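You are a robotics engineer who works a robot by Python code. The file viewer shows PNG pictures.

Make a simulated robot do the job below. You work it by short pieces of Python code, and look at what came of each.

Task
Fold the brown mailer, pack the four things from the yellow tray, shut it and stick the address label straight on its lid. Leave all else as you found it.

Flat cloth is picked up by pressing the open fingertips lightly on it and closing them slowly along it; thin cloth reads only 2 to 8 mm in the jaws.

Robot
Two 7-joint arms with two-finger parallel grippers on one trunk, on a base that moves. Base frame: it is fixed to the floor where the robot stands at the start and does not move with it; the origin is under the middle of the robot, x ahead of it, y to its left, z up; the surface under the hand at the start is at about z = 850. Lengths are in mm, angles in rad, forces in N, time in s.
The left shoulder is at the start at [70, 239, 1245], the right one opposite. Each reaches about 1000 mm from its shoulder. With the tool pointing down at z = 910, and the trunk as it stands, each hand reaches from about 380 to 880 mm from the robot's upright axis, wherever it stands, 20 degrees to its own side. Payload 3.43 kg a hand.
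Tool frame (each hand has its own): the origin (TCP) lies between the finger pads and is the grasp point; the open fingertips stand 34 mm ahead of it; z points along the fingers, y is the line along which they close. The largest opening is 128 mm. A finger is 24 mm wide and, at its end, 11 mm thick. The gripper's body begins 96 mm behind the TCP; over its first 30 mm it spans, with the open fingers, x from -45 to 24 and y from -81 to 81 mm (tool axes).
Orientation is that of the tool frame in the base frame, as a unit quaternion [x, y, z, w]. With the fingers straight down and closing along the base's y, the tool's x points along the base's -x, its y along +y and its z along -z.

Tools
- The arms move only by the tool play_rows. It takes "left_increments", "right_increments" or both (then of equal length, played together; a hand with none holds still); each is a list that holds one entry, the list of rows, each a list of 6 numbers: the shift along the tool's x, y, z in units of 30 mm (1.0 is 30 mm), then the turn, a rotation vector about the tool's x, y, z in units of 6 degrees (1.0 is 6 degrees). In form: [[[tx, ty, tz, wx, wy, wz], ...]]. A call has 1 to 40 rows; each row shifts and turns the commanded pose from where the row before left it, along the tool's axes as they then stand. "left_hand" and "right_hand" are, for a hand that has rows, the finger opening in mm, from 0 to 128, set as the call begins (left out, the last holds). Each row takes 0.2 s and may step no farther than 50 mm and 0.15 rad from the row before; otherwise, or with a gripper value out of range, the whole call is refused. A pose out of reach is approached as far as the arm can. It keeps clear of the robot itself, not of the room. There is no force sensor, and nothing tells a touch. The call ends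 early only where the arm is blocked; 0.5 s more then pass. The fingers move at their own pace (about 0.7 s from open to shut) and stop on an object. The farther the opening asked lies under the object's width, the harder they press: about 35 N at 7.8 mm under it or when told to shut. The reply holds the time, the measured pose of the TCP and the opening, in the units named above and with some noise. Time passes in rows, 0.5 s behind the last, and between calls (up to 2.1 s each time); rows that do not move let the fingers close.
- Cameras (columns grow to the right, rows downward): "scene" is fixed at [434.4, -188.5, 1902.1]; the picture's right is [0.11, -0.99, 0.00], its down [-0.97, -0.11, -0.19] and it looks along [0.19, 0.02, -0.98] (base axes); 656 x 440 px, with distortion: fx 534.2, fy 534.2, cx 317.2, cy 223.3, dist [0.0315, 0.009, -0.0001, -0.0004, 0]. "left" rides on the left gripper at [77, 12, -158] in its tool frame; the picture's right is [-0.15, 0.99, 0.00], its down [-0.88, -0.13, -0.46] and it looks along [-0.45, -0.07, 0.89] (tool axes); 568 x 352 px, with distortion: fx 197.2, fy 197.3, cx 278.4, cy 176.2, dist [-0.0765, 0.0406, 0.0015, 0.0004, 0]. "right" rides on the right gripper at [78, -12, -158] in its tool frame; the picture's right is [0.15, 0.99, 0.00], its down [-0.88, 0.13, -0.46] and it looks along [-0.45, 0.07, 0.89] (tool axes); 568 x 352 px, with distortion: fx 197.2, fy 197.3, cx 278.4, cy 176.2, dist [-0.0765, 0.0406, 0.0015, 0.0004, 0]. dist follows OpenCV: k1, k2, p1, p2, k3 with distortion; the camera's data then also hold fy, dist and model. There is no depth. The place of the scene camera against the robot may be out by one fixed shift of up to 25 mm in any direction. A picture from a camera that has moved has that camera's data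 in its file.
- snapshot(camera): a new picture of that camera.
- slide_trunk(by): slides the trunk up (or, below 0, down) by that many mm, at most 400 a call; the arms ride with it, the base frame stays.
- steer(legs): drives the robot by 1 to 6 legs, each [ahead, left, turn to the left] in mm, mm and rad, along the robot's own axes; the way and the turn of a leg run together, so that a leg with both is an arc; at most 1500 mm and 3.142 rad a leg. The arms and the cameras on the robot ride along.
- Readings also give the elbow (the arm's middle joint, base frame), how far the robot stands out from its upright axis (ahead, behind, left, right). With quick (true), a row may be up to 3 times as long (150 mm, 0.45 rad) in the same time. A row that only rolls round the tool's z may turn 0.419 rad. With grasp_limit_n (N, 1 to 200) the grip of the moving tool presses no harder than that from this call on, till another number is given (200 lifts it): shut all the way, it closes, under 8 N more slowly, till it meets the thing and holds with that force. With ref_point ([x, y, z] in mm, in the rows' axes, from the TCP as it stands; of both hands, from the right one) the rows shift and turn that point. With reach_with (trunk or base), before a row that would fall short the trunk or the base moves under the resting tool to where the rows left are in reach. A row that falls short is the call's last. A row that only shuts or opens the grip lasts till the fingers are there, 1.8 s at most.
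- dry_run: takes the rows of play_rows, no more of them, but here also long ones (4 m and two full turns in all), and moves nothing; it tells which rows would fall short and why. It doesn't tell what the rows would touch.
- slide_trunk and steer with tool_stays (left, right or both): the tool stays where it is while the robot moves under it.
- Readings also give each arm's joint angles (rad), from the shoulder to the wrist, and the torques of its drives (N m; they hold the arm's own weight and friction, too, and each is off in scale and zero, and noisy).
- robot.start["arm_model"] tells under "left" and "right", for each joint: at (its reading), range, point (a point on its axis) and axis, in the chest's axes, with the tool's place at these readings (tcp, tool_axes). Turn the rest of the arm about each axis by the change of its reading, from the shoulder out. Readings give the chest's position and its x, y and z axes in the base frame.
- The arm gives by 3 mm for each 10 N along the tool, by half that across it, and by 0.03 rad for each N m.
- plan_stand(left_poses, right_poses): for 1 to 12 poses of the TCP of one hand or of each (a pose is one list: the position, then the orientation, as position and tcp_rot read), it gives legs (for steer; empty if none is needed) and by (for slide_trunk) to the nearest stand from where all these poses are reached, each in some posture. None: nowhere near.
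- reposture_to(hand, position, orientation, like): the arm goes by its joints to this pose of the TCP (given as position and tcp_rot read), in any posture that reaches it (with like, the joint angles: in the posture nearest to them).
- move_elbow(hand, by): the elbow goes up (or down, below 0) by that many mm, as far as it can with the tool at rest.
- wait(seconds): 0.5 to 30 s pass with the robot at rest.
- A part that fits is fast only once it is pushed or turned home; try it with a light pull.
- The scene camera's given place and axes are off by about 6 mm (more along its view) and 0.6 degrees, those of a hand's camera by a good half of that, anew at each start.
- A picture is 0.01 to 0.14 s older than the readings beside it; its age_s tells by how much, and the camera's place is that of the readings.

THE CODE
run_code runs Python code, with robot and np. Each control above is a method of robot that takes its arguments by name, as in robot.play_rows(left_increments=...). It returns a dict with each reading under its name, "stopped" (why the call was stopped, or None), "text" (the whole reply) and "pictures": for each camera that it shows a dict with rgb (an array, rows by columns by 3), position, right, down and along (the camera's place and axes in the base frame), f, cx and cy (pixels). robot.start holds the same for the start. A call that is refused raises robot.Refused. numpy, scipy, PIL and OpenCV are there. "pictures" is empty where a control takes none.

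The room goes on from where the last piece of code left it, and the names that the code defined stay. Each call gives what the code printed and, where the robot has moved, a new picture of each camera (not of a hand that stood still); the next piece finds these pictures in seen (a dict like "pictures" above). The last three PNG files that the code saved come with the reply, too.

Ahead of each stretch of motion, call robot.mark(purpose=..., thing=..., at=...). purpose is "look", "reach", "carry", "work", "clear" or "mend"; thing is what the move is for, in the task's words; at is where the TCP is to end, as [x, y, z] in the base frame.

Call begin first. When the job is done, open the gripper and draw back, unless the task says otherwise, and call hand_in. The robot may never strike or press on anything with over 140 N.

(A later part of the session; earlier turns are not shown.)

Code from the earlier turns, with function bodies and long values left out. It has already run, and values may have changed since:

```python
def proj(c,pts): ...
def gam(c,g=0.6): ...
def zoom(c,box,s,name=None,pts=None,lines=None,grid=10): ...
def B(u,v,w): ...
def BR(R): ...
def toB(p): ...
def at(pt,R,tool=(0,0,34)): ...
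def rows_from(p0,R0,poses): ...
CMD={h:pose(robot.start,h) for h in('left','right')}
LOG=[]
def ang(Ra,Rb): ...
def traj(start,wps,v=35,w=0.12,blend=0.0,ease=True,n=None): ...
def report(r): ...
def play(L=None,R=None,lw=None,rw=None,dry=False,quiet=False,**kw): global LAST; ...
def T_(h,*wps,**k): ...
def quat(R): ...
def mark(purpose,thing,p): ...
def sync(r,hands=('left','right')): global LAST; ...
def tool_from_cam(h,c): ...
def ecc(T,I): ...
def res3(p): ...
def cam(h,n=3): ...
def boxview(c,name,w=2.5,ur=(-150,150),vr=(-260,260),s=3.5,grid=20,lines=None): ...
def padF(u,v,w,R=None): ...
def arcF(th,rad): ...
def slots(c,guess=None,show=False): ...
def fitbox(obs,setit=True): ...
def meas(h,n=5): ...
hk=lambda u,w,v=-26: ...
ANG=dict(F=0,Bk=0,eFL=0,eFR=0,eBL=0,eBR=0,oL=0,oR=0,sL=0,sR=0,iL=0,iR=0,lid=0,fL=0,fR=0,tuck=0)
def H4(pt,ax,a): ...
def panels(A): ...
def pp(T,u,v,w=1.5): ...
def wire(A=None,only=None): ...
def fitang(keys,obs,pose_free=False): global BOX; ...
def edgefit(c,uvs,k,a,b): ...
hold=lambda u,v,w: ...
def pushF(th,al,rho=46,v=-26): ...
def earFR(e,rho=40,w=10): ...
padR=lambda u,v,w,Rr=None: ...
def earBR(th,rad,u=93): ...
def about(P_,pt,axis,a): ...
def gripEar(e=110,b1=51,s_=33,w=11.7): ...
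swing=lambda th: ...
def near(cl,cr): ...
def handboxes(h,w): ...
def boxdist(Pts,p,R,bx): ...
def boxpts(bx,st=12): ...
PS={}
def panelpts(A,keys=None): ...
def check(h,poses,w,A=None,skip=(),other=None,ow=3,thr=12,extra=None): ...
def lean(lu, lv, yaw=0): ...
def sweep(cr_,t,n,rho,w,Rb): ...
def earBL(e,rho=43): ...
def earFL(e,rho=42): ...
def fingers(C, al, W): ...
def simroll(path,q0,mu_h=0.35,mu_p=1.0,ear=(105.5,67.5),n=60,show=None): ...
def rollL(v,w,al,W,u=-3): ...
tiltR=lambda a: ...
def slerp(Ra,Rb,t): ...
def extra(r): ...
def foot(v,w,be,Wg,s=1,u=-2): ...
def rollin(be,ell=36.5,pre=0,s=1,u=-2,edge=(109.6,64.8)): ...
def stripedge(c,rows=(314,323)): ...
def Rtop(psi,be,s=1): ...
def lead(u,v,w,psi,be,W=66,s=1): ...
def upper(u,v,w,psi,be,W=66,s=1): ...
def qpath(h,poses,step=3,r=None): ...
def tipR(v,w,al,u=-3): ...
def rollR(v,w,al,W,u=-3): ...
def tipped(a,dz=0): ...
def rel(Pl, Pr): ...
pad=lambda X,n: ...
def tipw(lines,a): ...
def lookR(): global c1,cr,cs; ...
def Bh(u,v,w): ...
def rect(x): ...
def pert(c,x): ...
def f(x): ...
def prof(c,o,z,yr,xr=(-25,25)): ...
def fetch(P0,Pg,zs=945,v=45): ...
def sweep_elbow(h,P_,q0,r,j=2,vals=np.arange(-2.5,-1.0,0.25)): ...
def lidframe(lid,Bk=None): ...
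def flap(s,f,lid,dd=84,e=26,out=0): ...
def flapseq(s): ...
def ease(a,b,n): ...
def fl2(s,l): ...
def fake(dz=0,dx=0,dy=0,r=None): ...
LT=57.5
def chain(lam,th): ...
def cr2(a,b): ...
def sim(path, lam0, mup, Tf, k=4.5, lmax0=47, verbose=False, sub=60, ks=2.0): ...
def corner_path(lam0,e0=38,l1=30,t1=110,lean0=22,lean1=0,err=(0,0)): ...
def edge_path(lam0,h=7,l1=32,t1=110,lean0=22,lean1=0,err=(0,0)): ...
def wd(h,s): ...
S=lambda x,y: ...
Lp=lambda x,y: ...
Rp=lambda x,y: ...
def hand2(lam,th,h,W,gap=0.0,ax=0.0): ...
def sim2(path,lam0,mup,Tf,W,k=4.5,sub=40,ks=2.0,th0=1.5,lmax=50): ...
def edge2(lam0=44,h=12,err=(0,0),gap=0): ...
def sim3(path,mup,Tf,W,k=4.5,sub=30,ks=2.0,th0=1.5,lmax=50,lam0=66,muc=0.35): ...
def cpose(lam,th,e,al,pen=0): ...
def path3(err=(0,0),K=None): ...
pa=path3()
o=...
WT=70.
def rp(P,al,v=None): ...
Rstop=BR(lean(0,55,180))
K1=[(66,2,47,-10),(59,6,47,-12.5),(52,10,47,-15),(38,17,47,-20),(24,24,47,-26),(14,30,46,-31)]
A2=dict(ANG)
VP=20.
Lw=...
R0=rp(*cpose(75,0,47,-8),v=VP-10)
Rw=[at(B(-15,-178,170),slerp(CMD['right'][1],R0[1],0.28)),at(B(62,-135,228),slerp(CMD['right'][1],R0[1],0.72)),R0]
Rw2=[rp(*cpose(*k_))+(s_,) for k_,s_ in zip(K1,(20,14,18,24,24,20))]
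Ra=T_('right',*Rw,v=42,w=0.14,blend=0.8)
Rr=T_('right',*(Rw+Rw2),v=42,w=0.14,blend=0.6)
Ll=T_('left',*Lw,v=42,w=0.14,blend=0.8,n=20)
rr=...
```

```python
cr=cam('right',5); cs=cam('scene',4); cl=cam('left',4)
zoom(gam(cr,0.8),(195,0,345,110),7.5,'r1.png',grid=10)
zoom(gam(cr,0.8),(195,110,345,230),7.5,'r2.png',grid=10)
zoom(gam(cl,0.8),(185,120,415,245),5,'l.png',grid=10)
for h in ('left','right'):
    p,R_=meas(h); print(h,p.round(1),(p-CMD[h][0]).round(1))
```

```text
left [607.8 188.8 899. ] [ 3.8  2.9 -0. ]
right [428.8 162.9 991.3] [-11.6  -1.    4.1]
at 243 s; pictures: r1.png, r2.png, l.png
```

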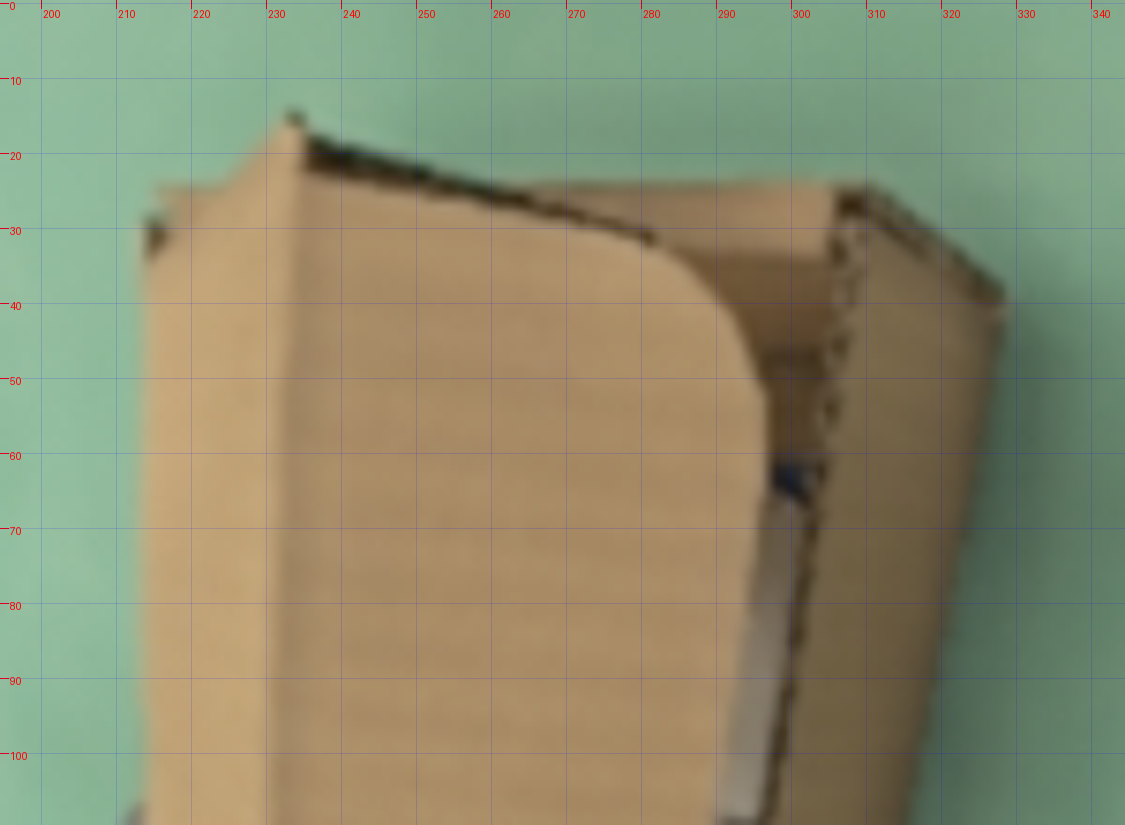

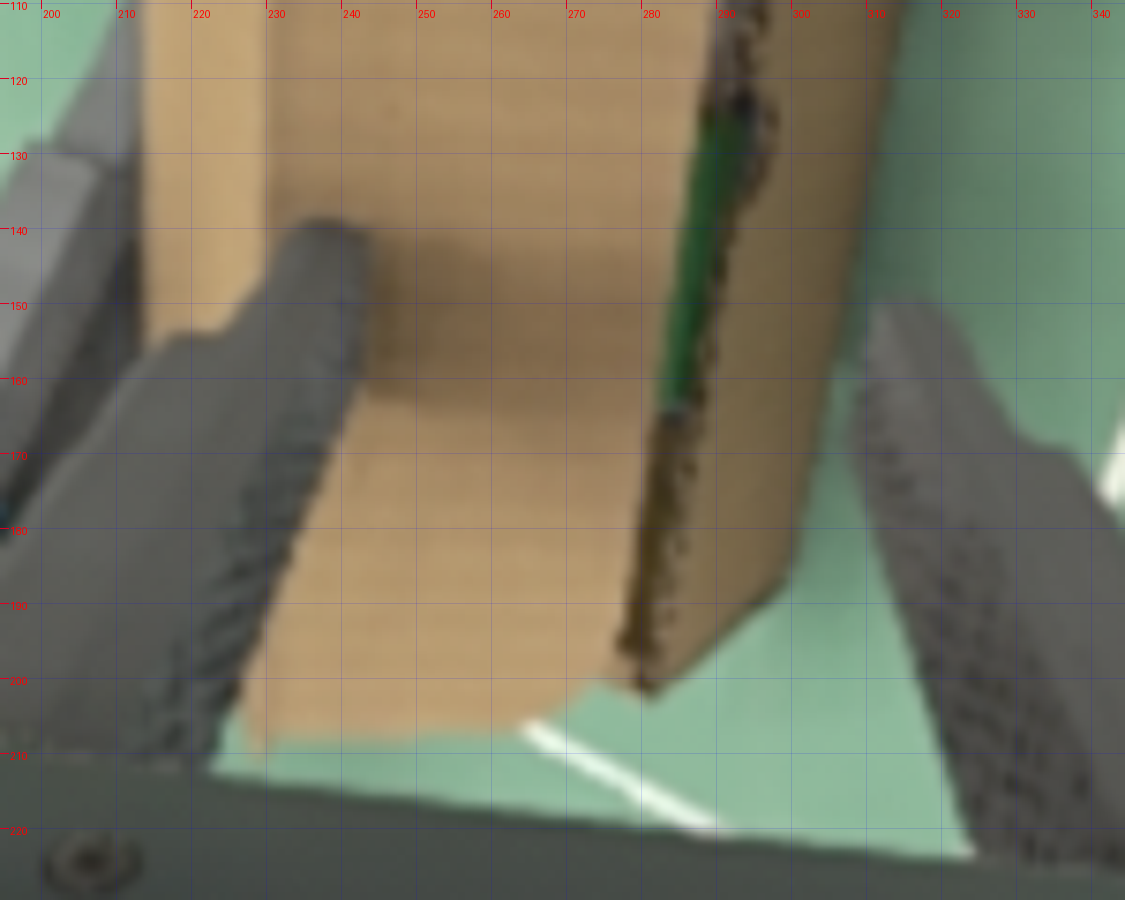

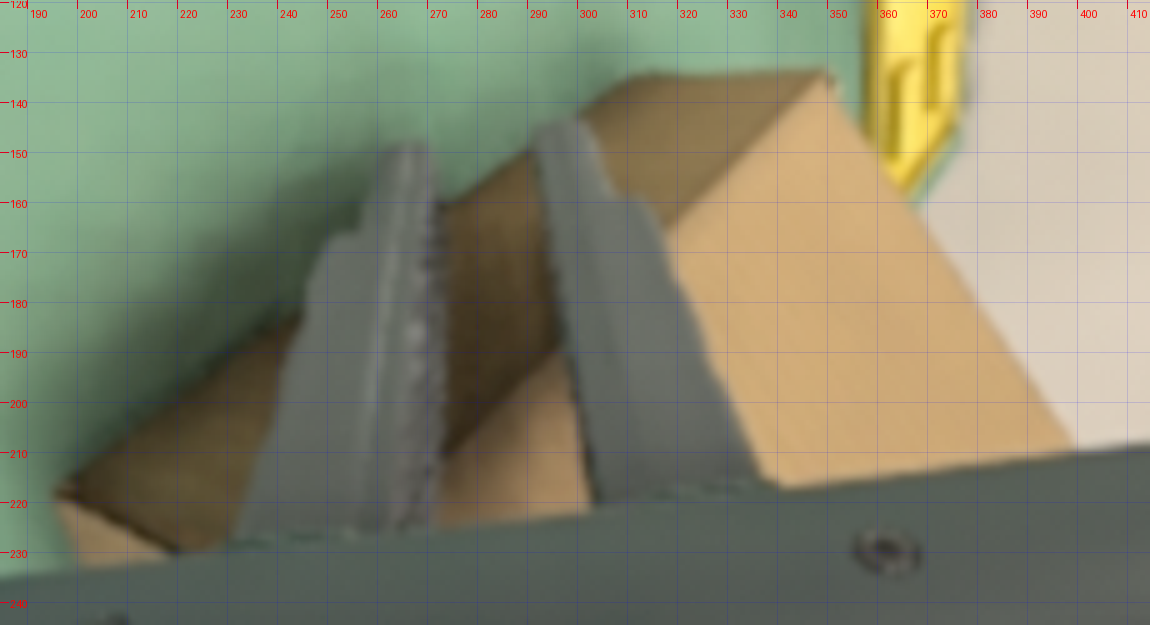

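```python
obs=[(cr,(327.5,39),'F',(-66.5,-104.7)),(cr,(299.5,186),'F',(-66.5,104.7)),(cr,(281,201),'F',(-130,104.7)),(cr,(307.5,28),'F',(-130,-104.7)),
(cr,(215,30),'Bk',(129.5,-104.7)),(cr,(233.5,17),'lid',(260,-97.5)),(cr,(229,210),'lid',(260,97.5)),
(cr,(295,70),'tuck',(317.5,74),(317.5,-74)),(cr,(280,172),'tuck',(317.5,74),(317.5,-74)),(cr,(260,27),'tuck',(260,-93),(300,-93)),(cr,(250,207.5),'tuck',(260,93),(300,93)),
(cs,S(127,430),'lid',(260,97.5)),(cs,S(300,445),'lid',(260,97.5),(260,-97.5)),(cs,S(600,188),'Bk',(129.5,104.7),(129.5,-104.7)),(cs,S(780,200),'Bk',(129.5,104.7),(129.5,-104.7)),(cs,S(238,178),'Bk',(129.5,104.7)),
(cl,(196,217),'base',(66.5,106)),(cl,(312,135),'base',(66.5,-106)),(cl,(349,134.5),'Bk',(129.5,-104.7)),(cl,(398,208),'lid',(129.5,-97.5),(260,-97.5))]
ANG.update(lid=55,tuck=65)
fitang(['F','Bk','lid','tuck'],obs,True)
print('lambda',180-ANG['Bk']-ANG['lid'])
for h,W_ in(('right',70),('left',20)):
    p,R_=meas(h)
    for sy in (1,-1): print(h,sy,toB(p+R_@np.array([0,sy*W_/2,34])).round(1),toB(p+R_@np.array([0,sy*(W_/2+11),34])).round(1))
T,_=panels(ANG); print('crease',toB(pp(T['lid'],260,0)).round(1),'tip',toB(pp(T['tuck'],317.5,0)).round(1))
for k_ in('fL','fR'):
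    s_=1 if k_=='fL' else -1
    print([toB(pp(T[k_],a_,s_*b_)).round(0).tolist() for a_,b_ in[(137,116),(150,130),(168,142),(188,152),(235,152)]])
zoom(gam(cr,0.8),(180,0,360,230),4.5,'r1.png',grid=0,lines=wire())
zoom(cs,(40,190,240,350),5,'s.png',lines=wire())
print(LOG[-2][1]['right_joint torques'],LOG[-1][1]['right_joint torques'])
```

```text
{'F': 89.1, 'Bk': 86.9, 'lid': 58.1, 'tuck': 80.7} {'c': array([524.956, 147.109, 849.5  ]), 'a': np.float64(2.340639746901371)} res [-0.7  3.7  0.6 -1.6  0.6 -0.9 -0.1  1.  -0.6 -0.2  0.2 -2.5  0.9  1.   0.4 -0.5  0.4  0.2 -0.6  0.3  0.4 -0.2 -0.1  1.5 -2.5  0.   0.7 -2.  -0.   0.9  0.3 -0.1]
lambda 35.0704030120651
right 1 [-106.9   20.    94.3] [-116.2   20.3   88.5]
right -1 [-47.7  18.2 131.7] [-38.4  17.9 137.5]
left 1 [83.7  4.7 38.1] [83.6 -1.6 47.1]
left -1 [84.  16.2 21.7] [84.2 22.5 12.7]
crease [-36.9  -0.  139.4] tip [-77.1   0.   98.3]
[[53.0, 98.0, 54.0], [35.0, 99.0, 50.0], [13.0, 99.0, 50.0], [-9.0, 99.0, 53.0], [-48.0, 99.0, 80.0]]
[[53.0, -98.0, 54.0], [35.0, -99.0, 50.0], [13.0, -99.0, 50.0], [-9.0, -99.0, 53.0], [-48.0, -99.0, 80.0]]
[15.72, 6.65, 5.83, 5.77, -0.71, 0.02, -0.06] [23.6, 4.55, 6.69, -5.39, -2.24, -0.31, -0.22]
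at 243 s; pictures: r1.png, s.png
```

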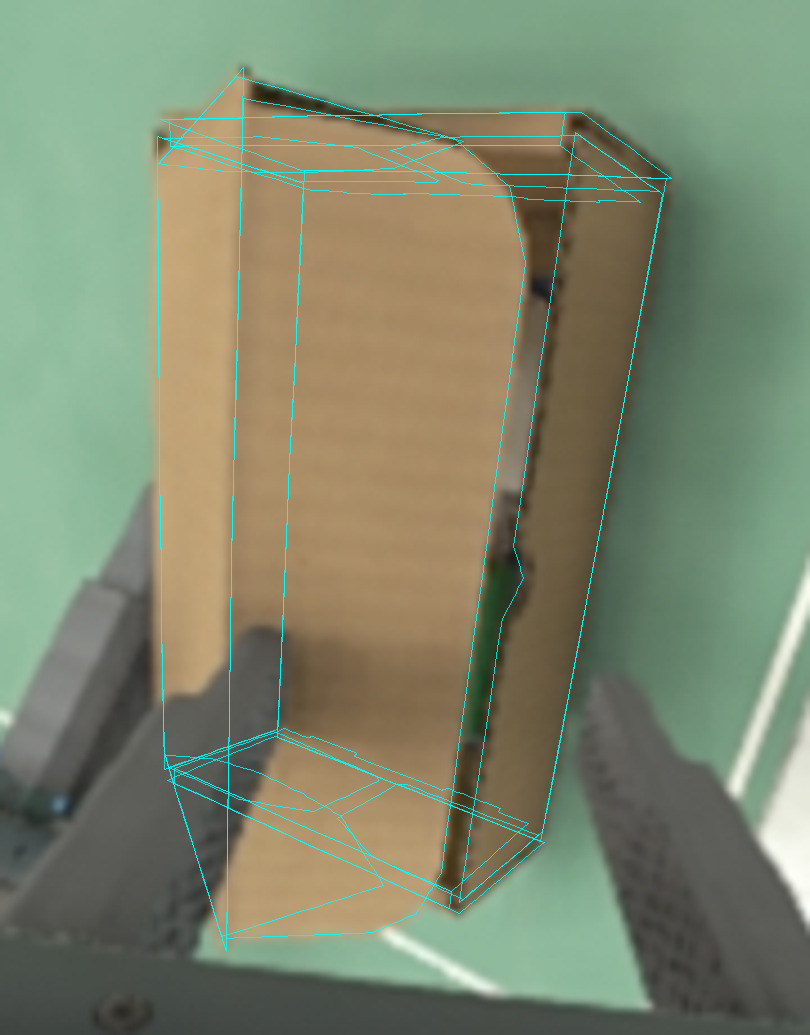

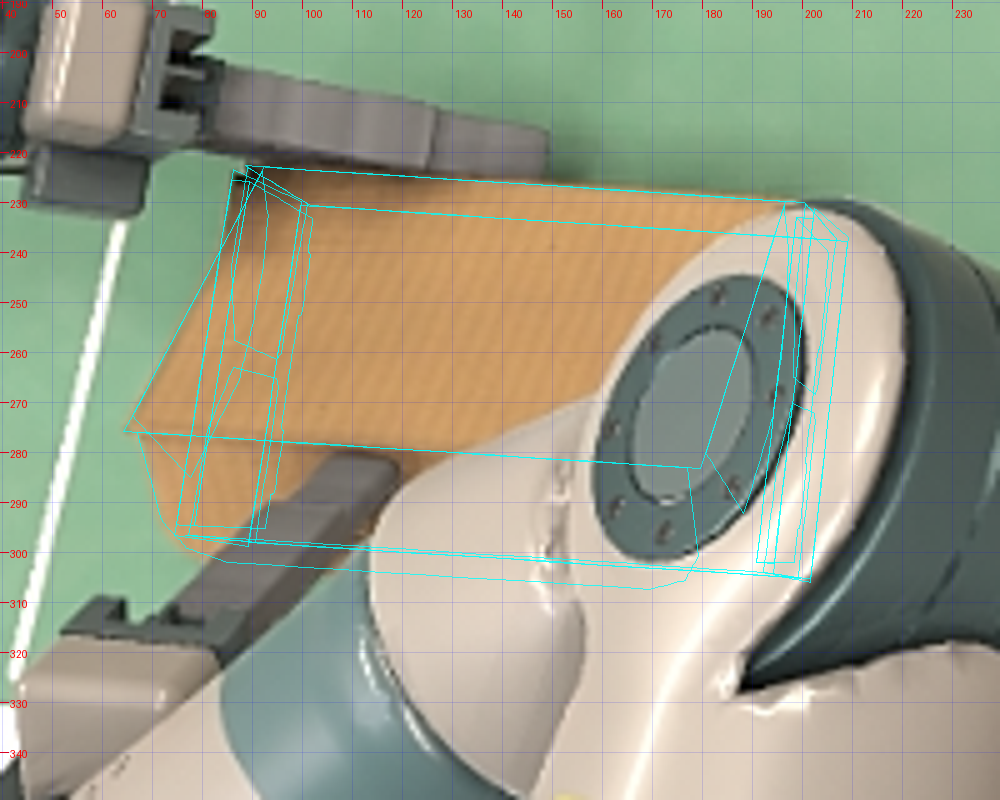

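```python
def rq(Q,al,v=None):
    return at(B(Q[0],VP if v is None else v,Q[1]),BR(lean(al,0,90)),(0,-WT/2,34))
print(toB(CMD['right'][0]+CMD['right'][1]@np.array([0,-35,34])))
Rr=T_('right',rq((-50,135),-25,20),rq((-56,144),-8,24),rq((-56,153),12,32),v=14,w=0.11,blend=0.5)
print(len(Rr)); rr=robot.dry_run(right_increments=[rows_from(*CMD['right'],Rr)]); print(rr['text'])
if 'every row' in rr['text']:
    mark('mend','tuck flap',Rr[-1][0])
    r=play(R=Rr)
    ANG.update(tuck=38,Bk=88.3,lid=56)
    cs=cam('scene'); cl=cam('left'); cr=cam('right',4)
    zoom(cs,(40,190,240,350),5,'s.png',lines=wire())
    zoom(gam(cr,0.8),(170,0,410,230),4.5,'r.png',lines=wire(only=['lid','tuck','F','Bk']),grid=10)
```

```text
[-36.367  18.911 126.551]
9
every row is in reach
L tcp [602.8 187.4 898.4] tipB [78.7  9.3 29.4] err [-1.2  1.5 -0.6] [ 0.1 -0.1  0.1] w 19.8 q [ 1.43  0.2  -2.51  1.26 -2.4  -0.51  2.21] elb [ 464.  534. 1305.] tq [40.7  0.5  7.1 -1.9  0.5 -0.5 -0.3]
R tcp [ 438.4  175.8 1040.7] tipB [-92.1  32.3 157.9] err [-2.2  0.1 -2.3] [ 0.2 -0.5 -0.1] w 70.4 q [ 1.68  0.33 -2.05  1.95  1.72 -1.13 -0.1 ] elb [ 460. -126. 1424.] tq [24.   3.3  7.4  0.3  0.3  0.   0. ]
t 245.9 chest [-17.2, 225.1, 1393.4] stopped None
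at 246 s; pictures: scene, right, left, s.png, r.png
```

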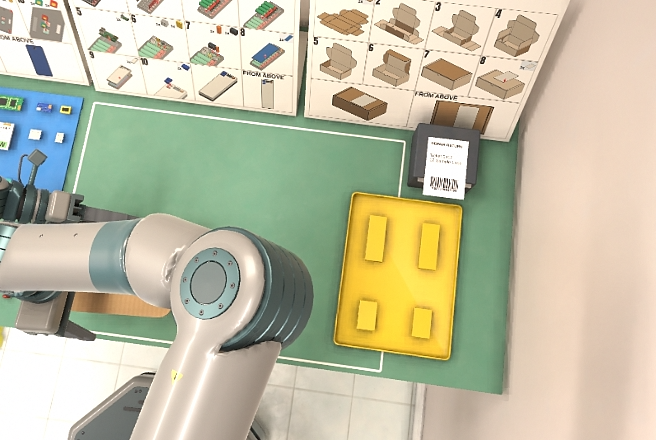

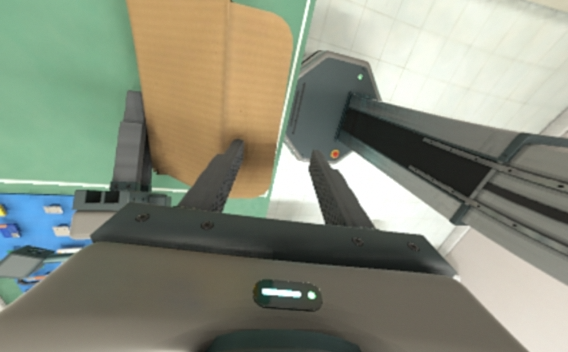

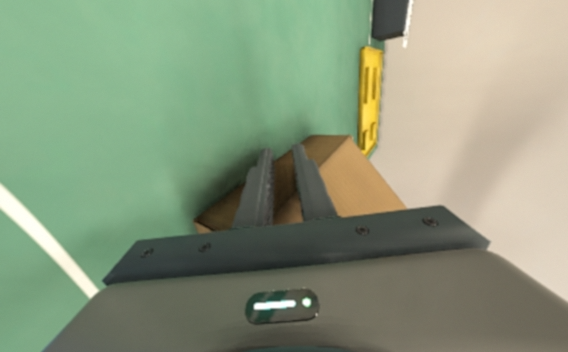

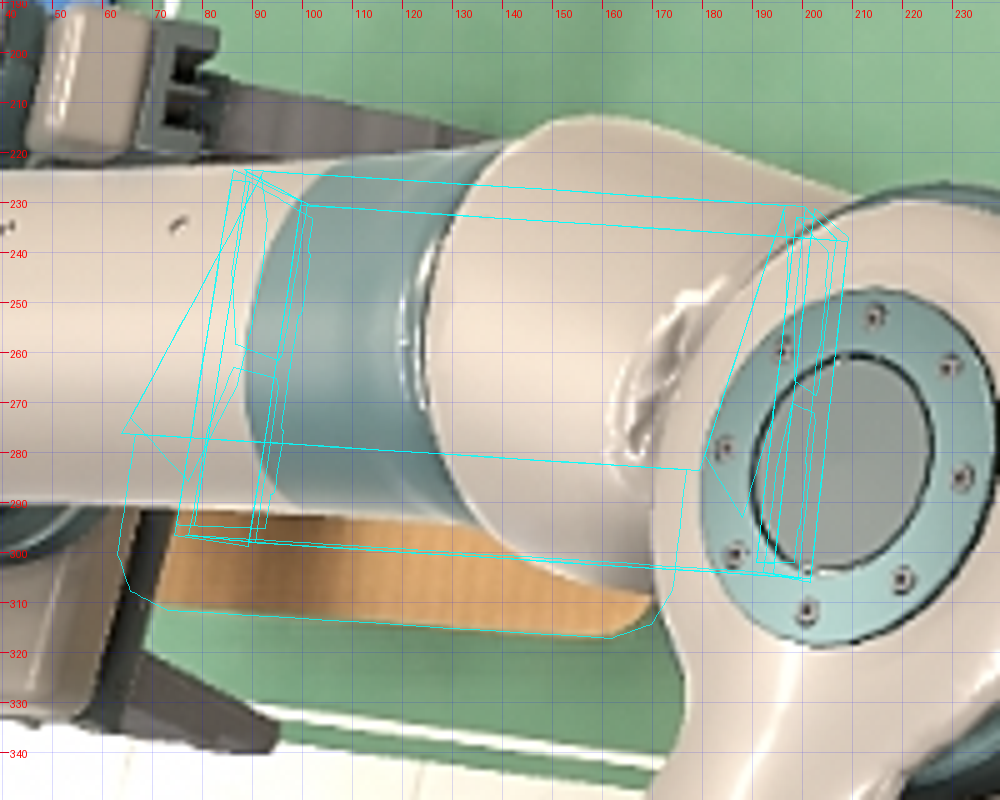

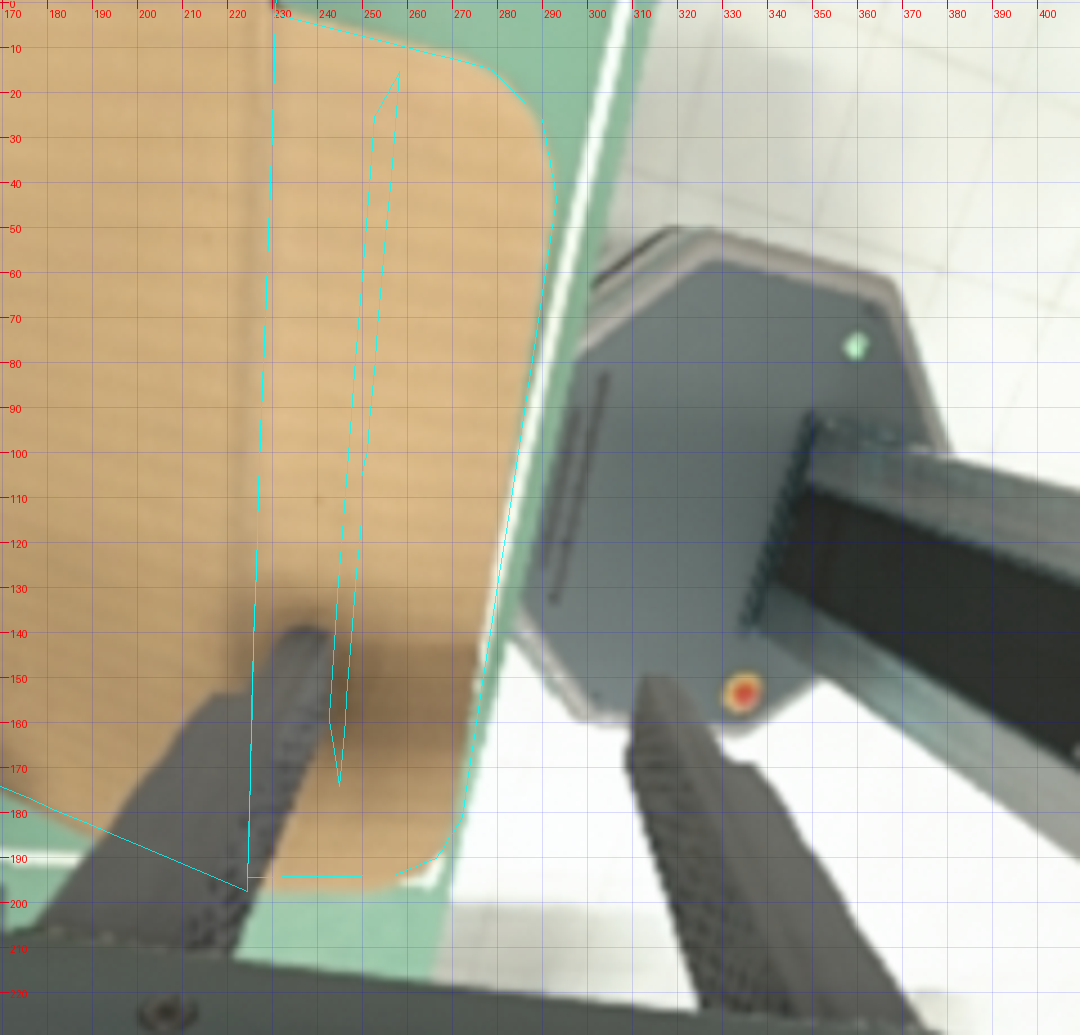

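```python
cl=cam('left',4)
zoom(gam(cl,0.8),(185,120,415,245),5,'l.png',grid=10,lines=wire(only=['lid','Bk','base']))
zoom(gam(cr,0.8),(100,0,300,230),4.5,'r.png',lines=wire(only=['lid','tuck','Bk']),grid=10)
```

```text
at 246 s; pictures: l.png, r.png
```

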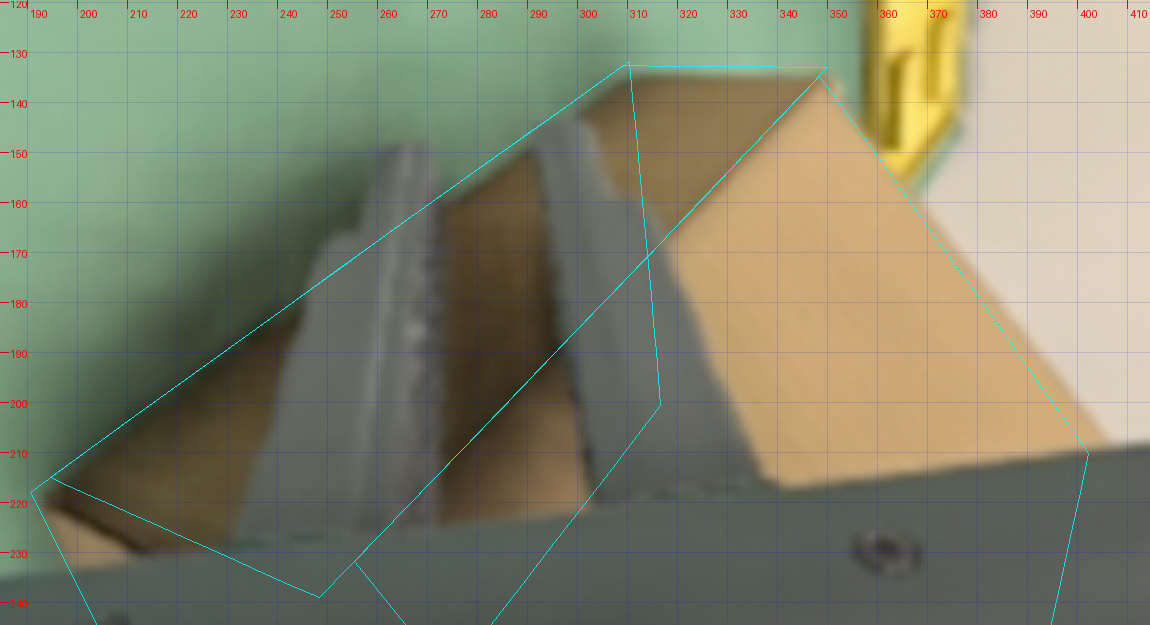

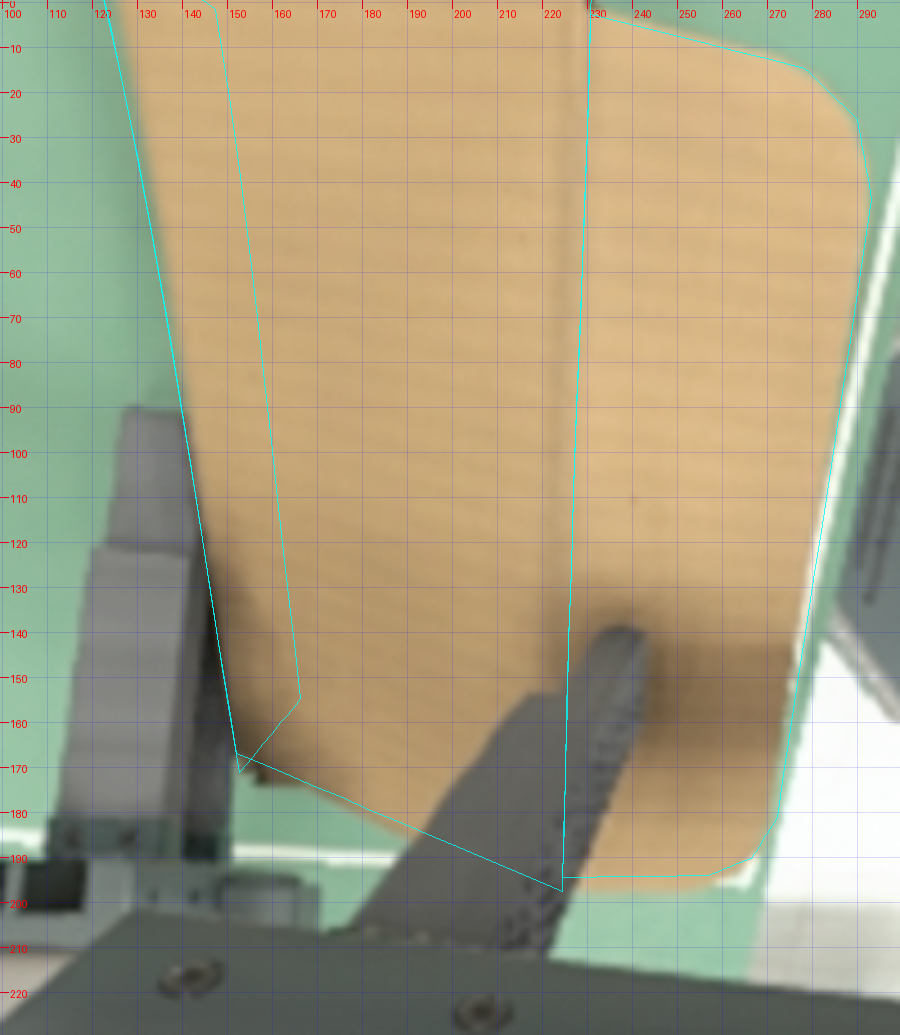

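```python
obs=[(cr,(127,5),'Bk',(129.5,104.7),(129.5,-104.7)),(cr,(141,90),'Bk',(129.5,104.7),(129.5,-104.7)),(cr,(227.5,10),'lid',(260,97.5),(260,-97.5)),(cr,(224.5,110),'lid',(260,97.5),(260,-97.5)),
(cr,(291.5,50),'tuck',(317.5,74),(317.5,-74)),(cr,(275,150),'tuck',(317.5,74),(317.5,-74)),(cr,(255,8),'tuck',(260,-93),(300,-93)),(cr,(245,197),'tuck',(260,93),(300,93)),(cr,(185,183),'lid',(129.5,97.5),(260,97.5)),
(cs,S(200,600),'tuck',(317.5,74),(317.5,-74)),(cs,S(560,634),'tuck',(317.5,74),(317.5,-74)),
(cl,(194,219),'base',(66.5,106)),(cl,(311,135),'base',(66.5,-106)),(cl,(349.5,135),'Bk',(129.5,-104.7)),(cl,(404.5,207),'lid',(129.5,-97.5),(260,-97.5))]
fitang(['Bk','lid','tuck'],obs,True)
print('lambda',180-ANG['Bk']-ANG['lid'])
for h,W_ in(('right',70),('left',20)):
    p,R_=meas(h)
    for sy in (1,-1): print(h,sy,toB(p+R_@np.array([0,sy*W_/2,34])).round(1),toB(p+R_@np.array([0,sy*(W_/2+11),34])).round(1))
T,_=panels(ANG); print('crease',toB(pp(T['lid'],260,0)).round(1),'tip',toB(pp(T['tuck'],317.5,0)).round(1),'hinge',toB(pp(T['lid'],129.5,0)).round(1))
```

```text
{'Bk': 86.6, 'lid': 54.5, 'tuck': 42.9} {'c': array([521.243, 147.625, 849.5  ]), 'a': np.float64(1.9226508252296612)} res [ 0.1 -0.4 -0.3  0.3  0.3 -0.4 -0.4 -0.1  0.1 -0.5  1.   0.5 -0.3 -1.2  0.2  0.4 -0.1 -0.2]
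lambda 38.89473732349268
right 1 [-121.    29.1  165.3] [-131.8   29.   167.6]
right -1 [-52.4  29.6 151.2] [-41.7  29.6 149. ]
left 1 [83.2  2.9 37.4] [83.1 -3.4 46.4]
left -1 [83.5 14.4 21. ] [83.7 20.7 12. ]
crease [-31.4  -0.  146.3] tip [-88.7  -0.  142.3] hinge [70.2 -0.  64.4]
at 246 s; pictures: none, as the robot has not moved
```

```python
Hh=np.array([70.2,64.4]); VP=32.
def fpose(lam,th,e=35,gap=5,pen=4.5):
    P,al=hand2(lam,th,e-LT,WT,gap,0); ch=(Hh-P)/np.linalg.norm(Hh-P); return P+pen*ch,al
KF=[(38.5,46,35,2,0),(38,56,35,4,1.5),(37,68,35,6,3),(36,80,35,7,4),(34.5,92,35,7,4.5),(33,101,35,7,4.5),(31.5,107,35,6,4.5)]
for k_ in KF: P,al=fpose(*k_); print(k_,P.round(1),round(al,1))
Rw=[rq((-35,153),10)+(18,),rq((-24,148),15)+(18,),rq((-12,136),20)+(18,),rq((-1,125),23)+(14,)]+[rp(*fpose(*k_))+(10,) for k_ in KF]
Rr=T_('right',*Rw,v=14,w=0.09,blend=0.4); print(len(Rr))
print([toB(p+R_@np.array([0,35,34])).round(0)[[0,2]].tolist() for p,R_ in Rr])
check('right',Rr,WT,skip=list(PS),other=CMD['left'],ow=20)
rr=robot.dry_run(right_increments=[rows_from(*CMD['right'],Rr)]); print(rr['text'])
if 'every row' in rr['text']:
    mark('work','tuck flap',Rr[-1][0])
    r=play(R=Rr)
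    ANG.update(tuck=107,lid=180-31.5-ANG['Bk'])
    cs=cam('scene'); cl=cam('left'); cr=cam('right',4)
    zoom(cs,(40,190,240,350),5,'s.png',lines=wire())
    zoom(gam(cr,0.8),(170,0,410,230),4.5,'r.png',lines=wire(only=['lid','tuck','F','Bk']),grid=10)
```

```text
(38.5, 46, 35, 2, 0) [-66.8 142.6] 15.2
(38, 56, 35, 4, 1.5) [-65.1 134.7] 9.2
(37, 68, 35, 6, 3) [-62.1 124.9] 2.8
(36, 80, 35, 7, 4) [-57.9 116.4] -1.6
(34.5, 92, 35, 7, 4.5) [-53.2 108.1] -4.0
(33, 101, 35, 7, 4.5) [-49.5 102.2] -5.0
(31.5, 107, 35, 6, 4.5) [-47.   97.8] -4.8
13
[[-115.0, 167.0], [-101.0, 165.0], [-89.0, 165.0], [-77.0, 159.0], [-67.0, 153.0], [-66.0, 147.0], [-66.0, 141.0], [-65.0, 134.0], [-63.0, 127.0], [-59.0, 118.0], [-53.0, 108.0], [-48.0, 100.0], [-47.0, 98.0]]
clear<12: {}
every row is in reach
L tcp [603.  187.3 898.6] tipB [82.5  9.1 29.6] err [-1.   1.4 -0.4] [ 0.1 -0.1  0.1] w 19.9 q [ 1.43  0.2  -2.51  1.25 -2.4  -0.51  2.22] elb [ 462.  532. 1308.] tq [39.2  0.4  6.6 -0.  -0.  -0.6 -0.4]
R tcp [502.  176.5 980.2] tipB [-15.6  29.6  96.8] err [-3.3 -2.6 -3.9] [ 0.2  0.3 -0.1] w 71.3 q [ 1.63  0.28 -2.17  1.9   1.33 -1.01  0.09] elb [ 465. -108. 1403.] tq [26.2  4.9  7.6 -1.8 -0.9 -0.3 -0. ]
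t 249.0 chest [-17.9, 226.4, 1394.0] stopped None
at 249 s; pictures: scene, right, s.png, r.png
```

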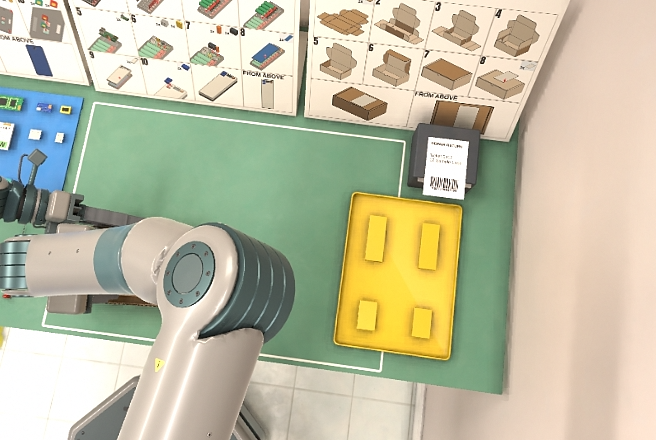

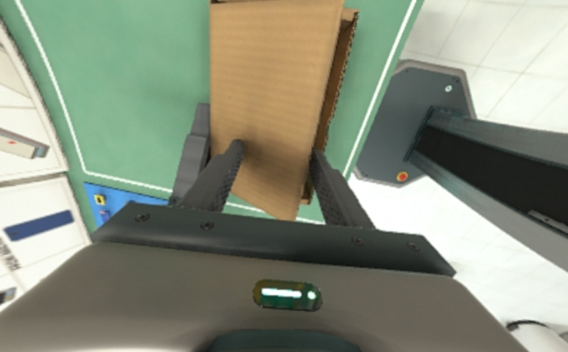

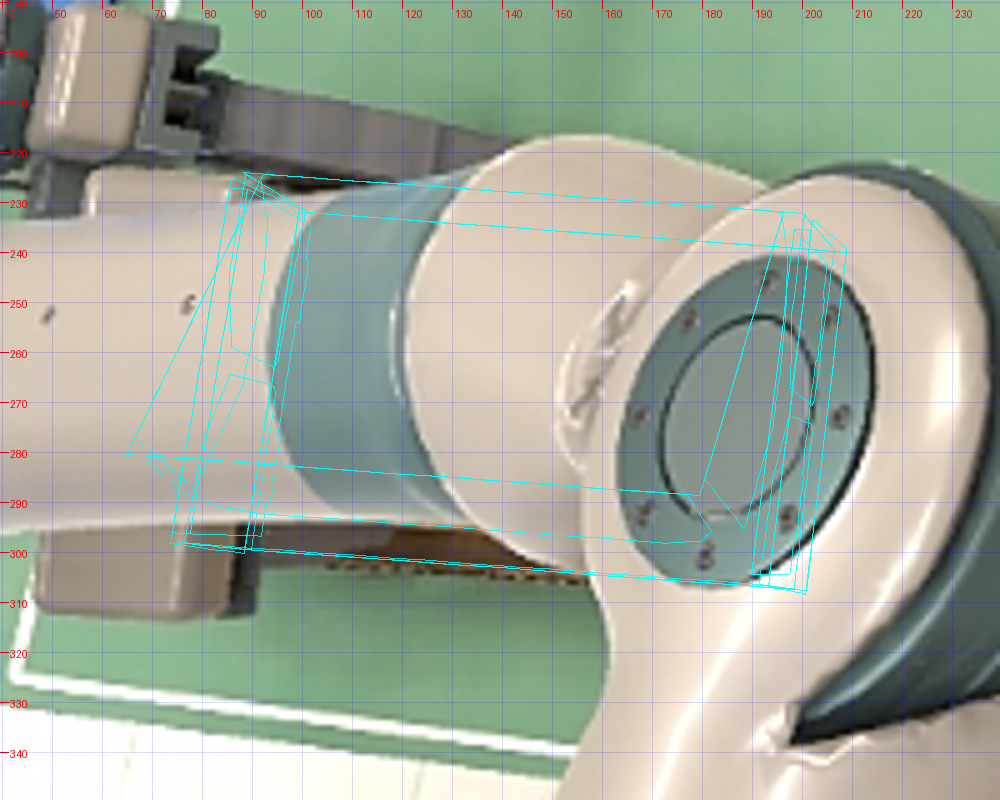

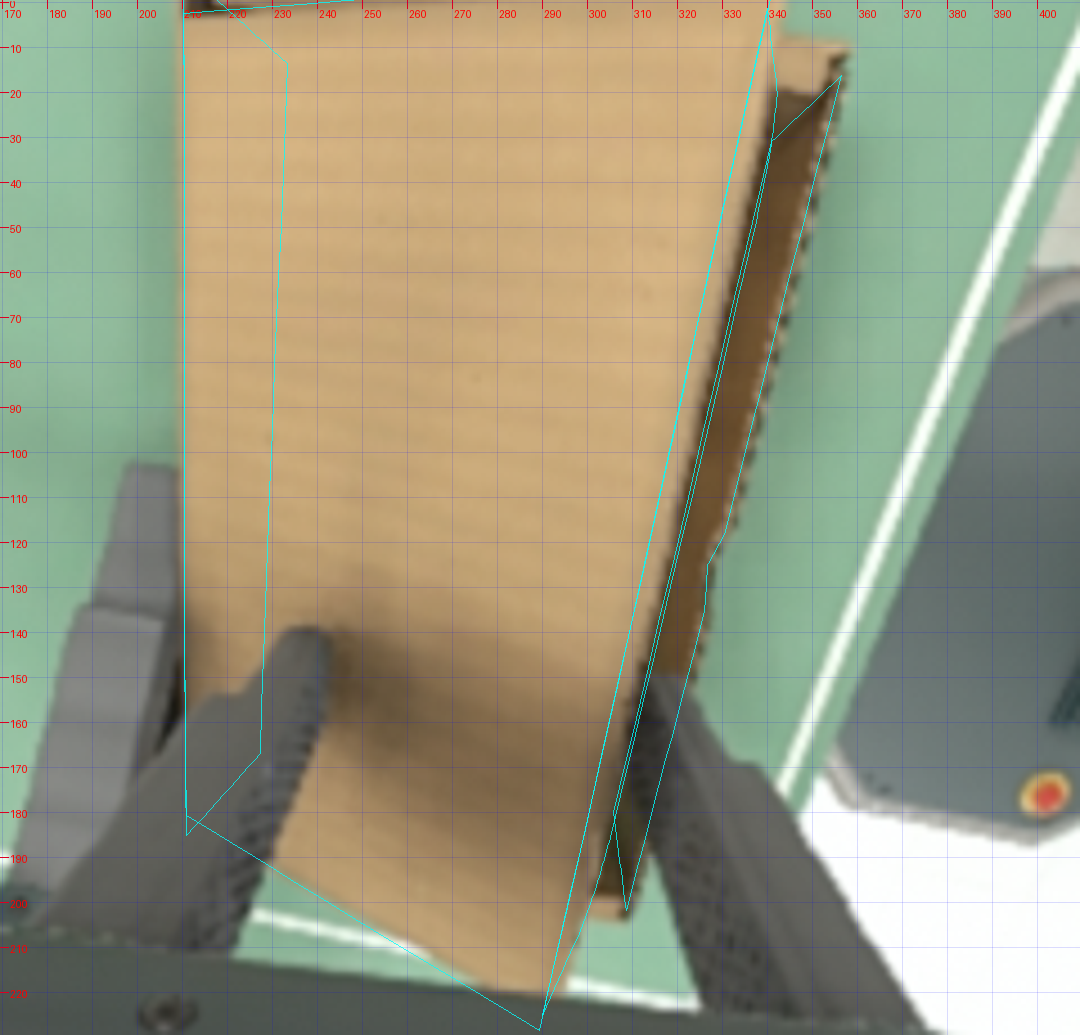

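```python
p,R_=meas('right'); print((p-CMD['right'][0]).round(1), toB(p+R_@np.array([0,35.5,34])).round(1))
OFF={'right':np.array([-2.2,-1.5,-2.5]),'left':np.array([-1.2,1.4,-0.5])}
def act(h,P_): return (P_[0]-OFF[h],P_[1])
Rw=[act('right',rp((-50.5,87),-8))+(9,),act('right',rp((-53,79),-12))+(9,),act('right',rp((-55,72),-16))+(7,),act('right',rp((-65,72.5),-17))+(8,),
    act('right',rq((-12,97),-13))+(13,),act('right',rq((-34,105),-6))+(15,),act('right',rq((-41,98),-3))+(12,),act('right',rq((-44.5,82),0))+(11,),act('right',rq((-46,68),0))+(9,),act('right',rq((-46,62.5),0))+(5,)]
Rr=T_('right',*Rw,v=12,w=0.1,blend=0.3); print(len(Rr))
print([(toB(p+OFF['right']+R_@np.array([0,35,34])).round(0)[[0,2]].tolist(),toB(p+OFF['right']+R_@np.array([0,-35,34])).round(0)[[0,2]].tolist()) for p,R_ in Rr])
check('right',Rr,WT,skip=list(PS),other=CMD['left'],ow=20)
rr=robot.dry_run(right_increments=[rows_from(*CMD['right'],Rr)]); print(rr['text'])
if 'every row' in rr['text']:
    mark('work','lid',Rr[-1][0])
    r=play(R=Rr)
    ANG.update(tuck=90,lid=180-ANG['Bk'])
    cs=cam('scene'); cl=cam('left'); cr=cam('right',4)
    zoom(gam(cl,0.8),(185,120,415,245),5,'l.png',grid=10,lines=wire(only=['lid','Bk','base']))
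    zoom(gam(cr,0.8),(90,0,330,230),4.5,'r.png',lines=wire(only=['lid','F','Bk']),grid=10)
```

```text
[-2.6 -0.7 -2.2] [-50.2  31.5  95.7]
13
[([-50.0, 92.0], [20.0, 99.0]), ([-52.0, 84.0], [17.0, 95.0]), ([-54.0, 76.0], [14.0, 93.0]), ([-58.0, 72.0], [9.0, 92.0]), ([-66.0, 73.0], [1.0, 93.0]), ([-80.0, 81.0], [-12.0, 97.0]), ([-95.0, 91.0], [-26.0, 102.0]), ([-108.0, 95.0], [-39.0, 100.0]), ([-113.0, 87.0], [-43.0, 88.0]), ([-115.0, 78.0], [-45.0, 78.0]), ([-116.0, 69.0], [-46.0, 69.0]), ([-116.0, 64.0], [-46.0, 64.0]), ([-116.0, 62.0], [-46.0, 62.0])]
clear<12: {}
every row is in reach
L tcp [602.7 187.2 898.4] tipB [82.2  9.  29.4] err [-1.3  1.3 -0.6] [ 0.1 -0.1  0.1] w 19.8 q [ 1.44  0.21 -2.51  1.27 -2.4  -0.5   2.21] elb [ 461.  531. 1307.] tq [41.6  1.3  7.1 -1.9  0.4 -0.6 -0.1]
R tcp [440.6 175.9 946.2] tipB [-79.4  30.9  62.7] err [-0.8 -2.5 -2.3] [-0.2 -0.5 -0.1] w 70.3 q [ 1.58  0.26 -2.21  1.99  1.28 -1.    0.21] elb [ 466.  -99. 1373.] tq [21.6  1.9  6.6  2.   0.6  0.5  0. ]
t 251.8 chest [-17.5, 225.3, 1389.2] stopped None
at 252 s; pictures: scene, right, l.png, r.png
```

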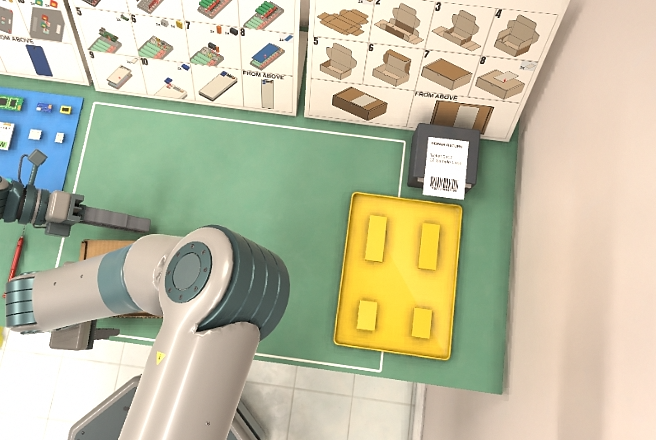

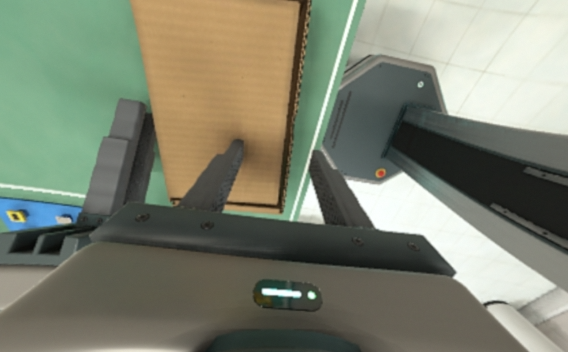

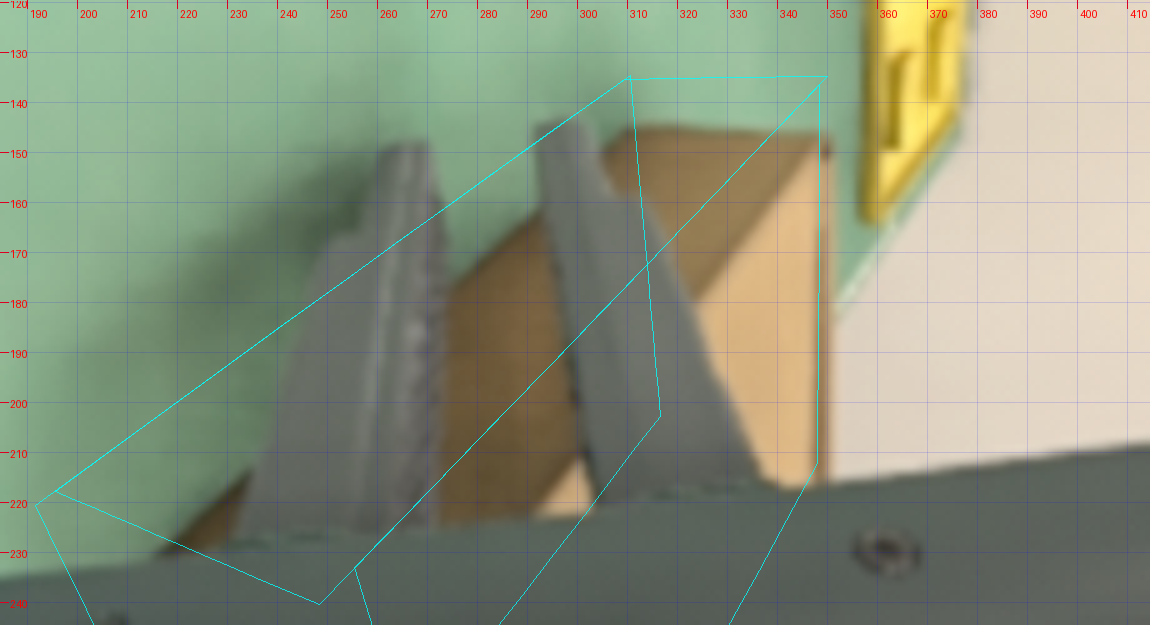

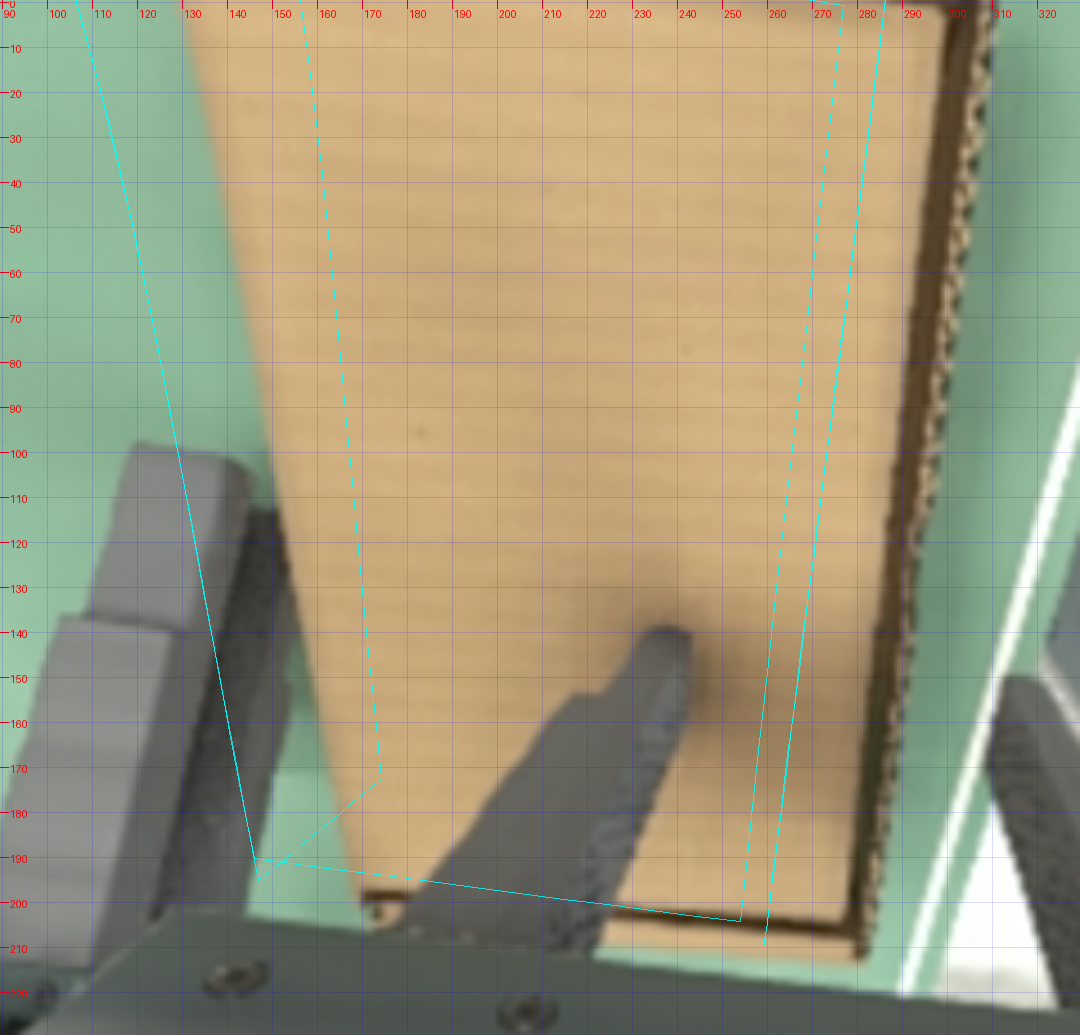

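```python
cs=cam('scene',6)
zoom(cs,(400,90,510,215),8,'lab.png',grid=10)
zoom(cs,(405,50,535,140),8,'ins.png',grid=0)
G=globals()
for n_ in ('csP','v0P','v1P','crG','v0r','v1r'):
    c=G.get(n_)
    if c is not None: print(n_,np.round(c['position']),np.round(c['along'],2),proj(c,np.array([730,-400,915.])).round(0))
print([n_ for n_,c in G.items() if isinstance(c,dict) and 'rgb' in c])
```

```text
csP [ 438. -193. 1899.] [ 0.2   0.02 -0.98] [[443. 188.]]
v0P [ 472. -453. 1259.] [ 0.46  0.07 -0.89] [[285. 210.]]
v1P [ 473. -340. 1348.] [ 0.46  0.07 -0.89] [[240. 183.]]
crG [ 550. -398. 1137.] [ 0.47  0.06 -0.88] [[262. 214.]]
v0r [ 472. -453. 1259.] [ 0.46  0.07 -0.89] [[285. 211.]]
v1r [ 473. -341. 1348.] [ 0.46  0.07 -0.89] [[240. 183.]]
['cs', 'c', 's2', 's3', 'cl', 'cr', 'c1', 's1', 's4', 'c2', 's5', 'c0', 'v0s', 'v1s', 'v3s', 'v0r', 'v1r', 'crG', 'csP', 'v0P', 'crP', 'v1P', 'crG2', 'cu']
at 252 s; pictures: lab.png, ins.png
```

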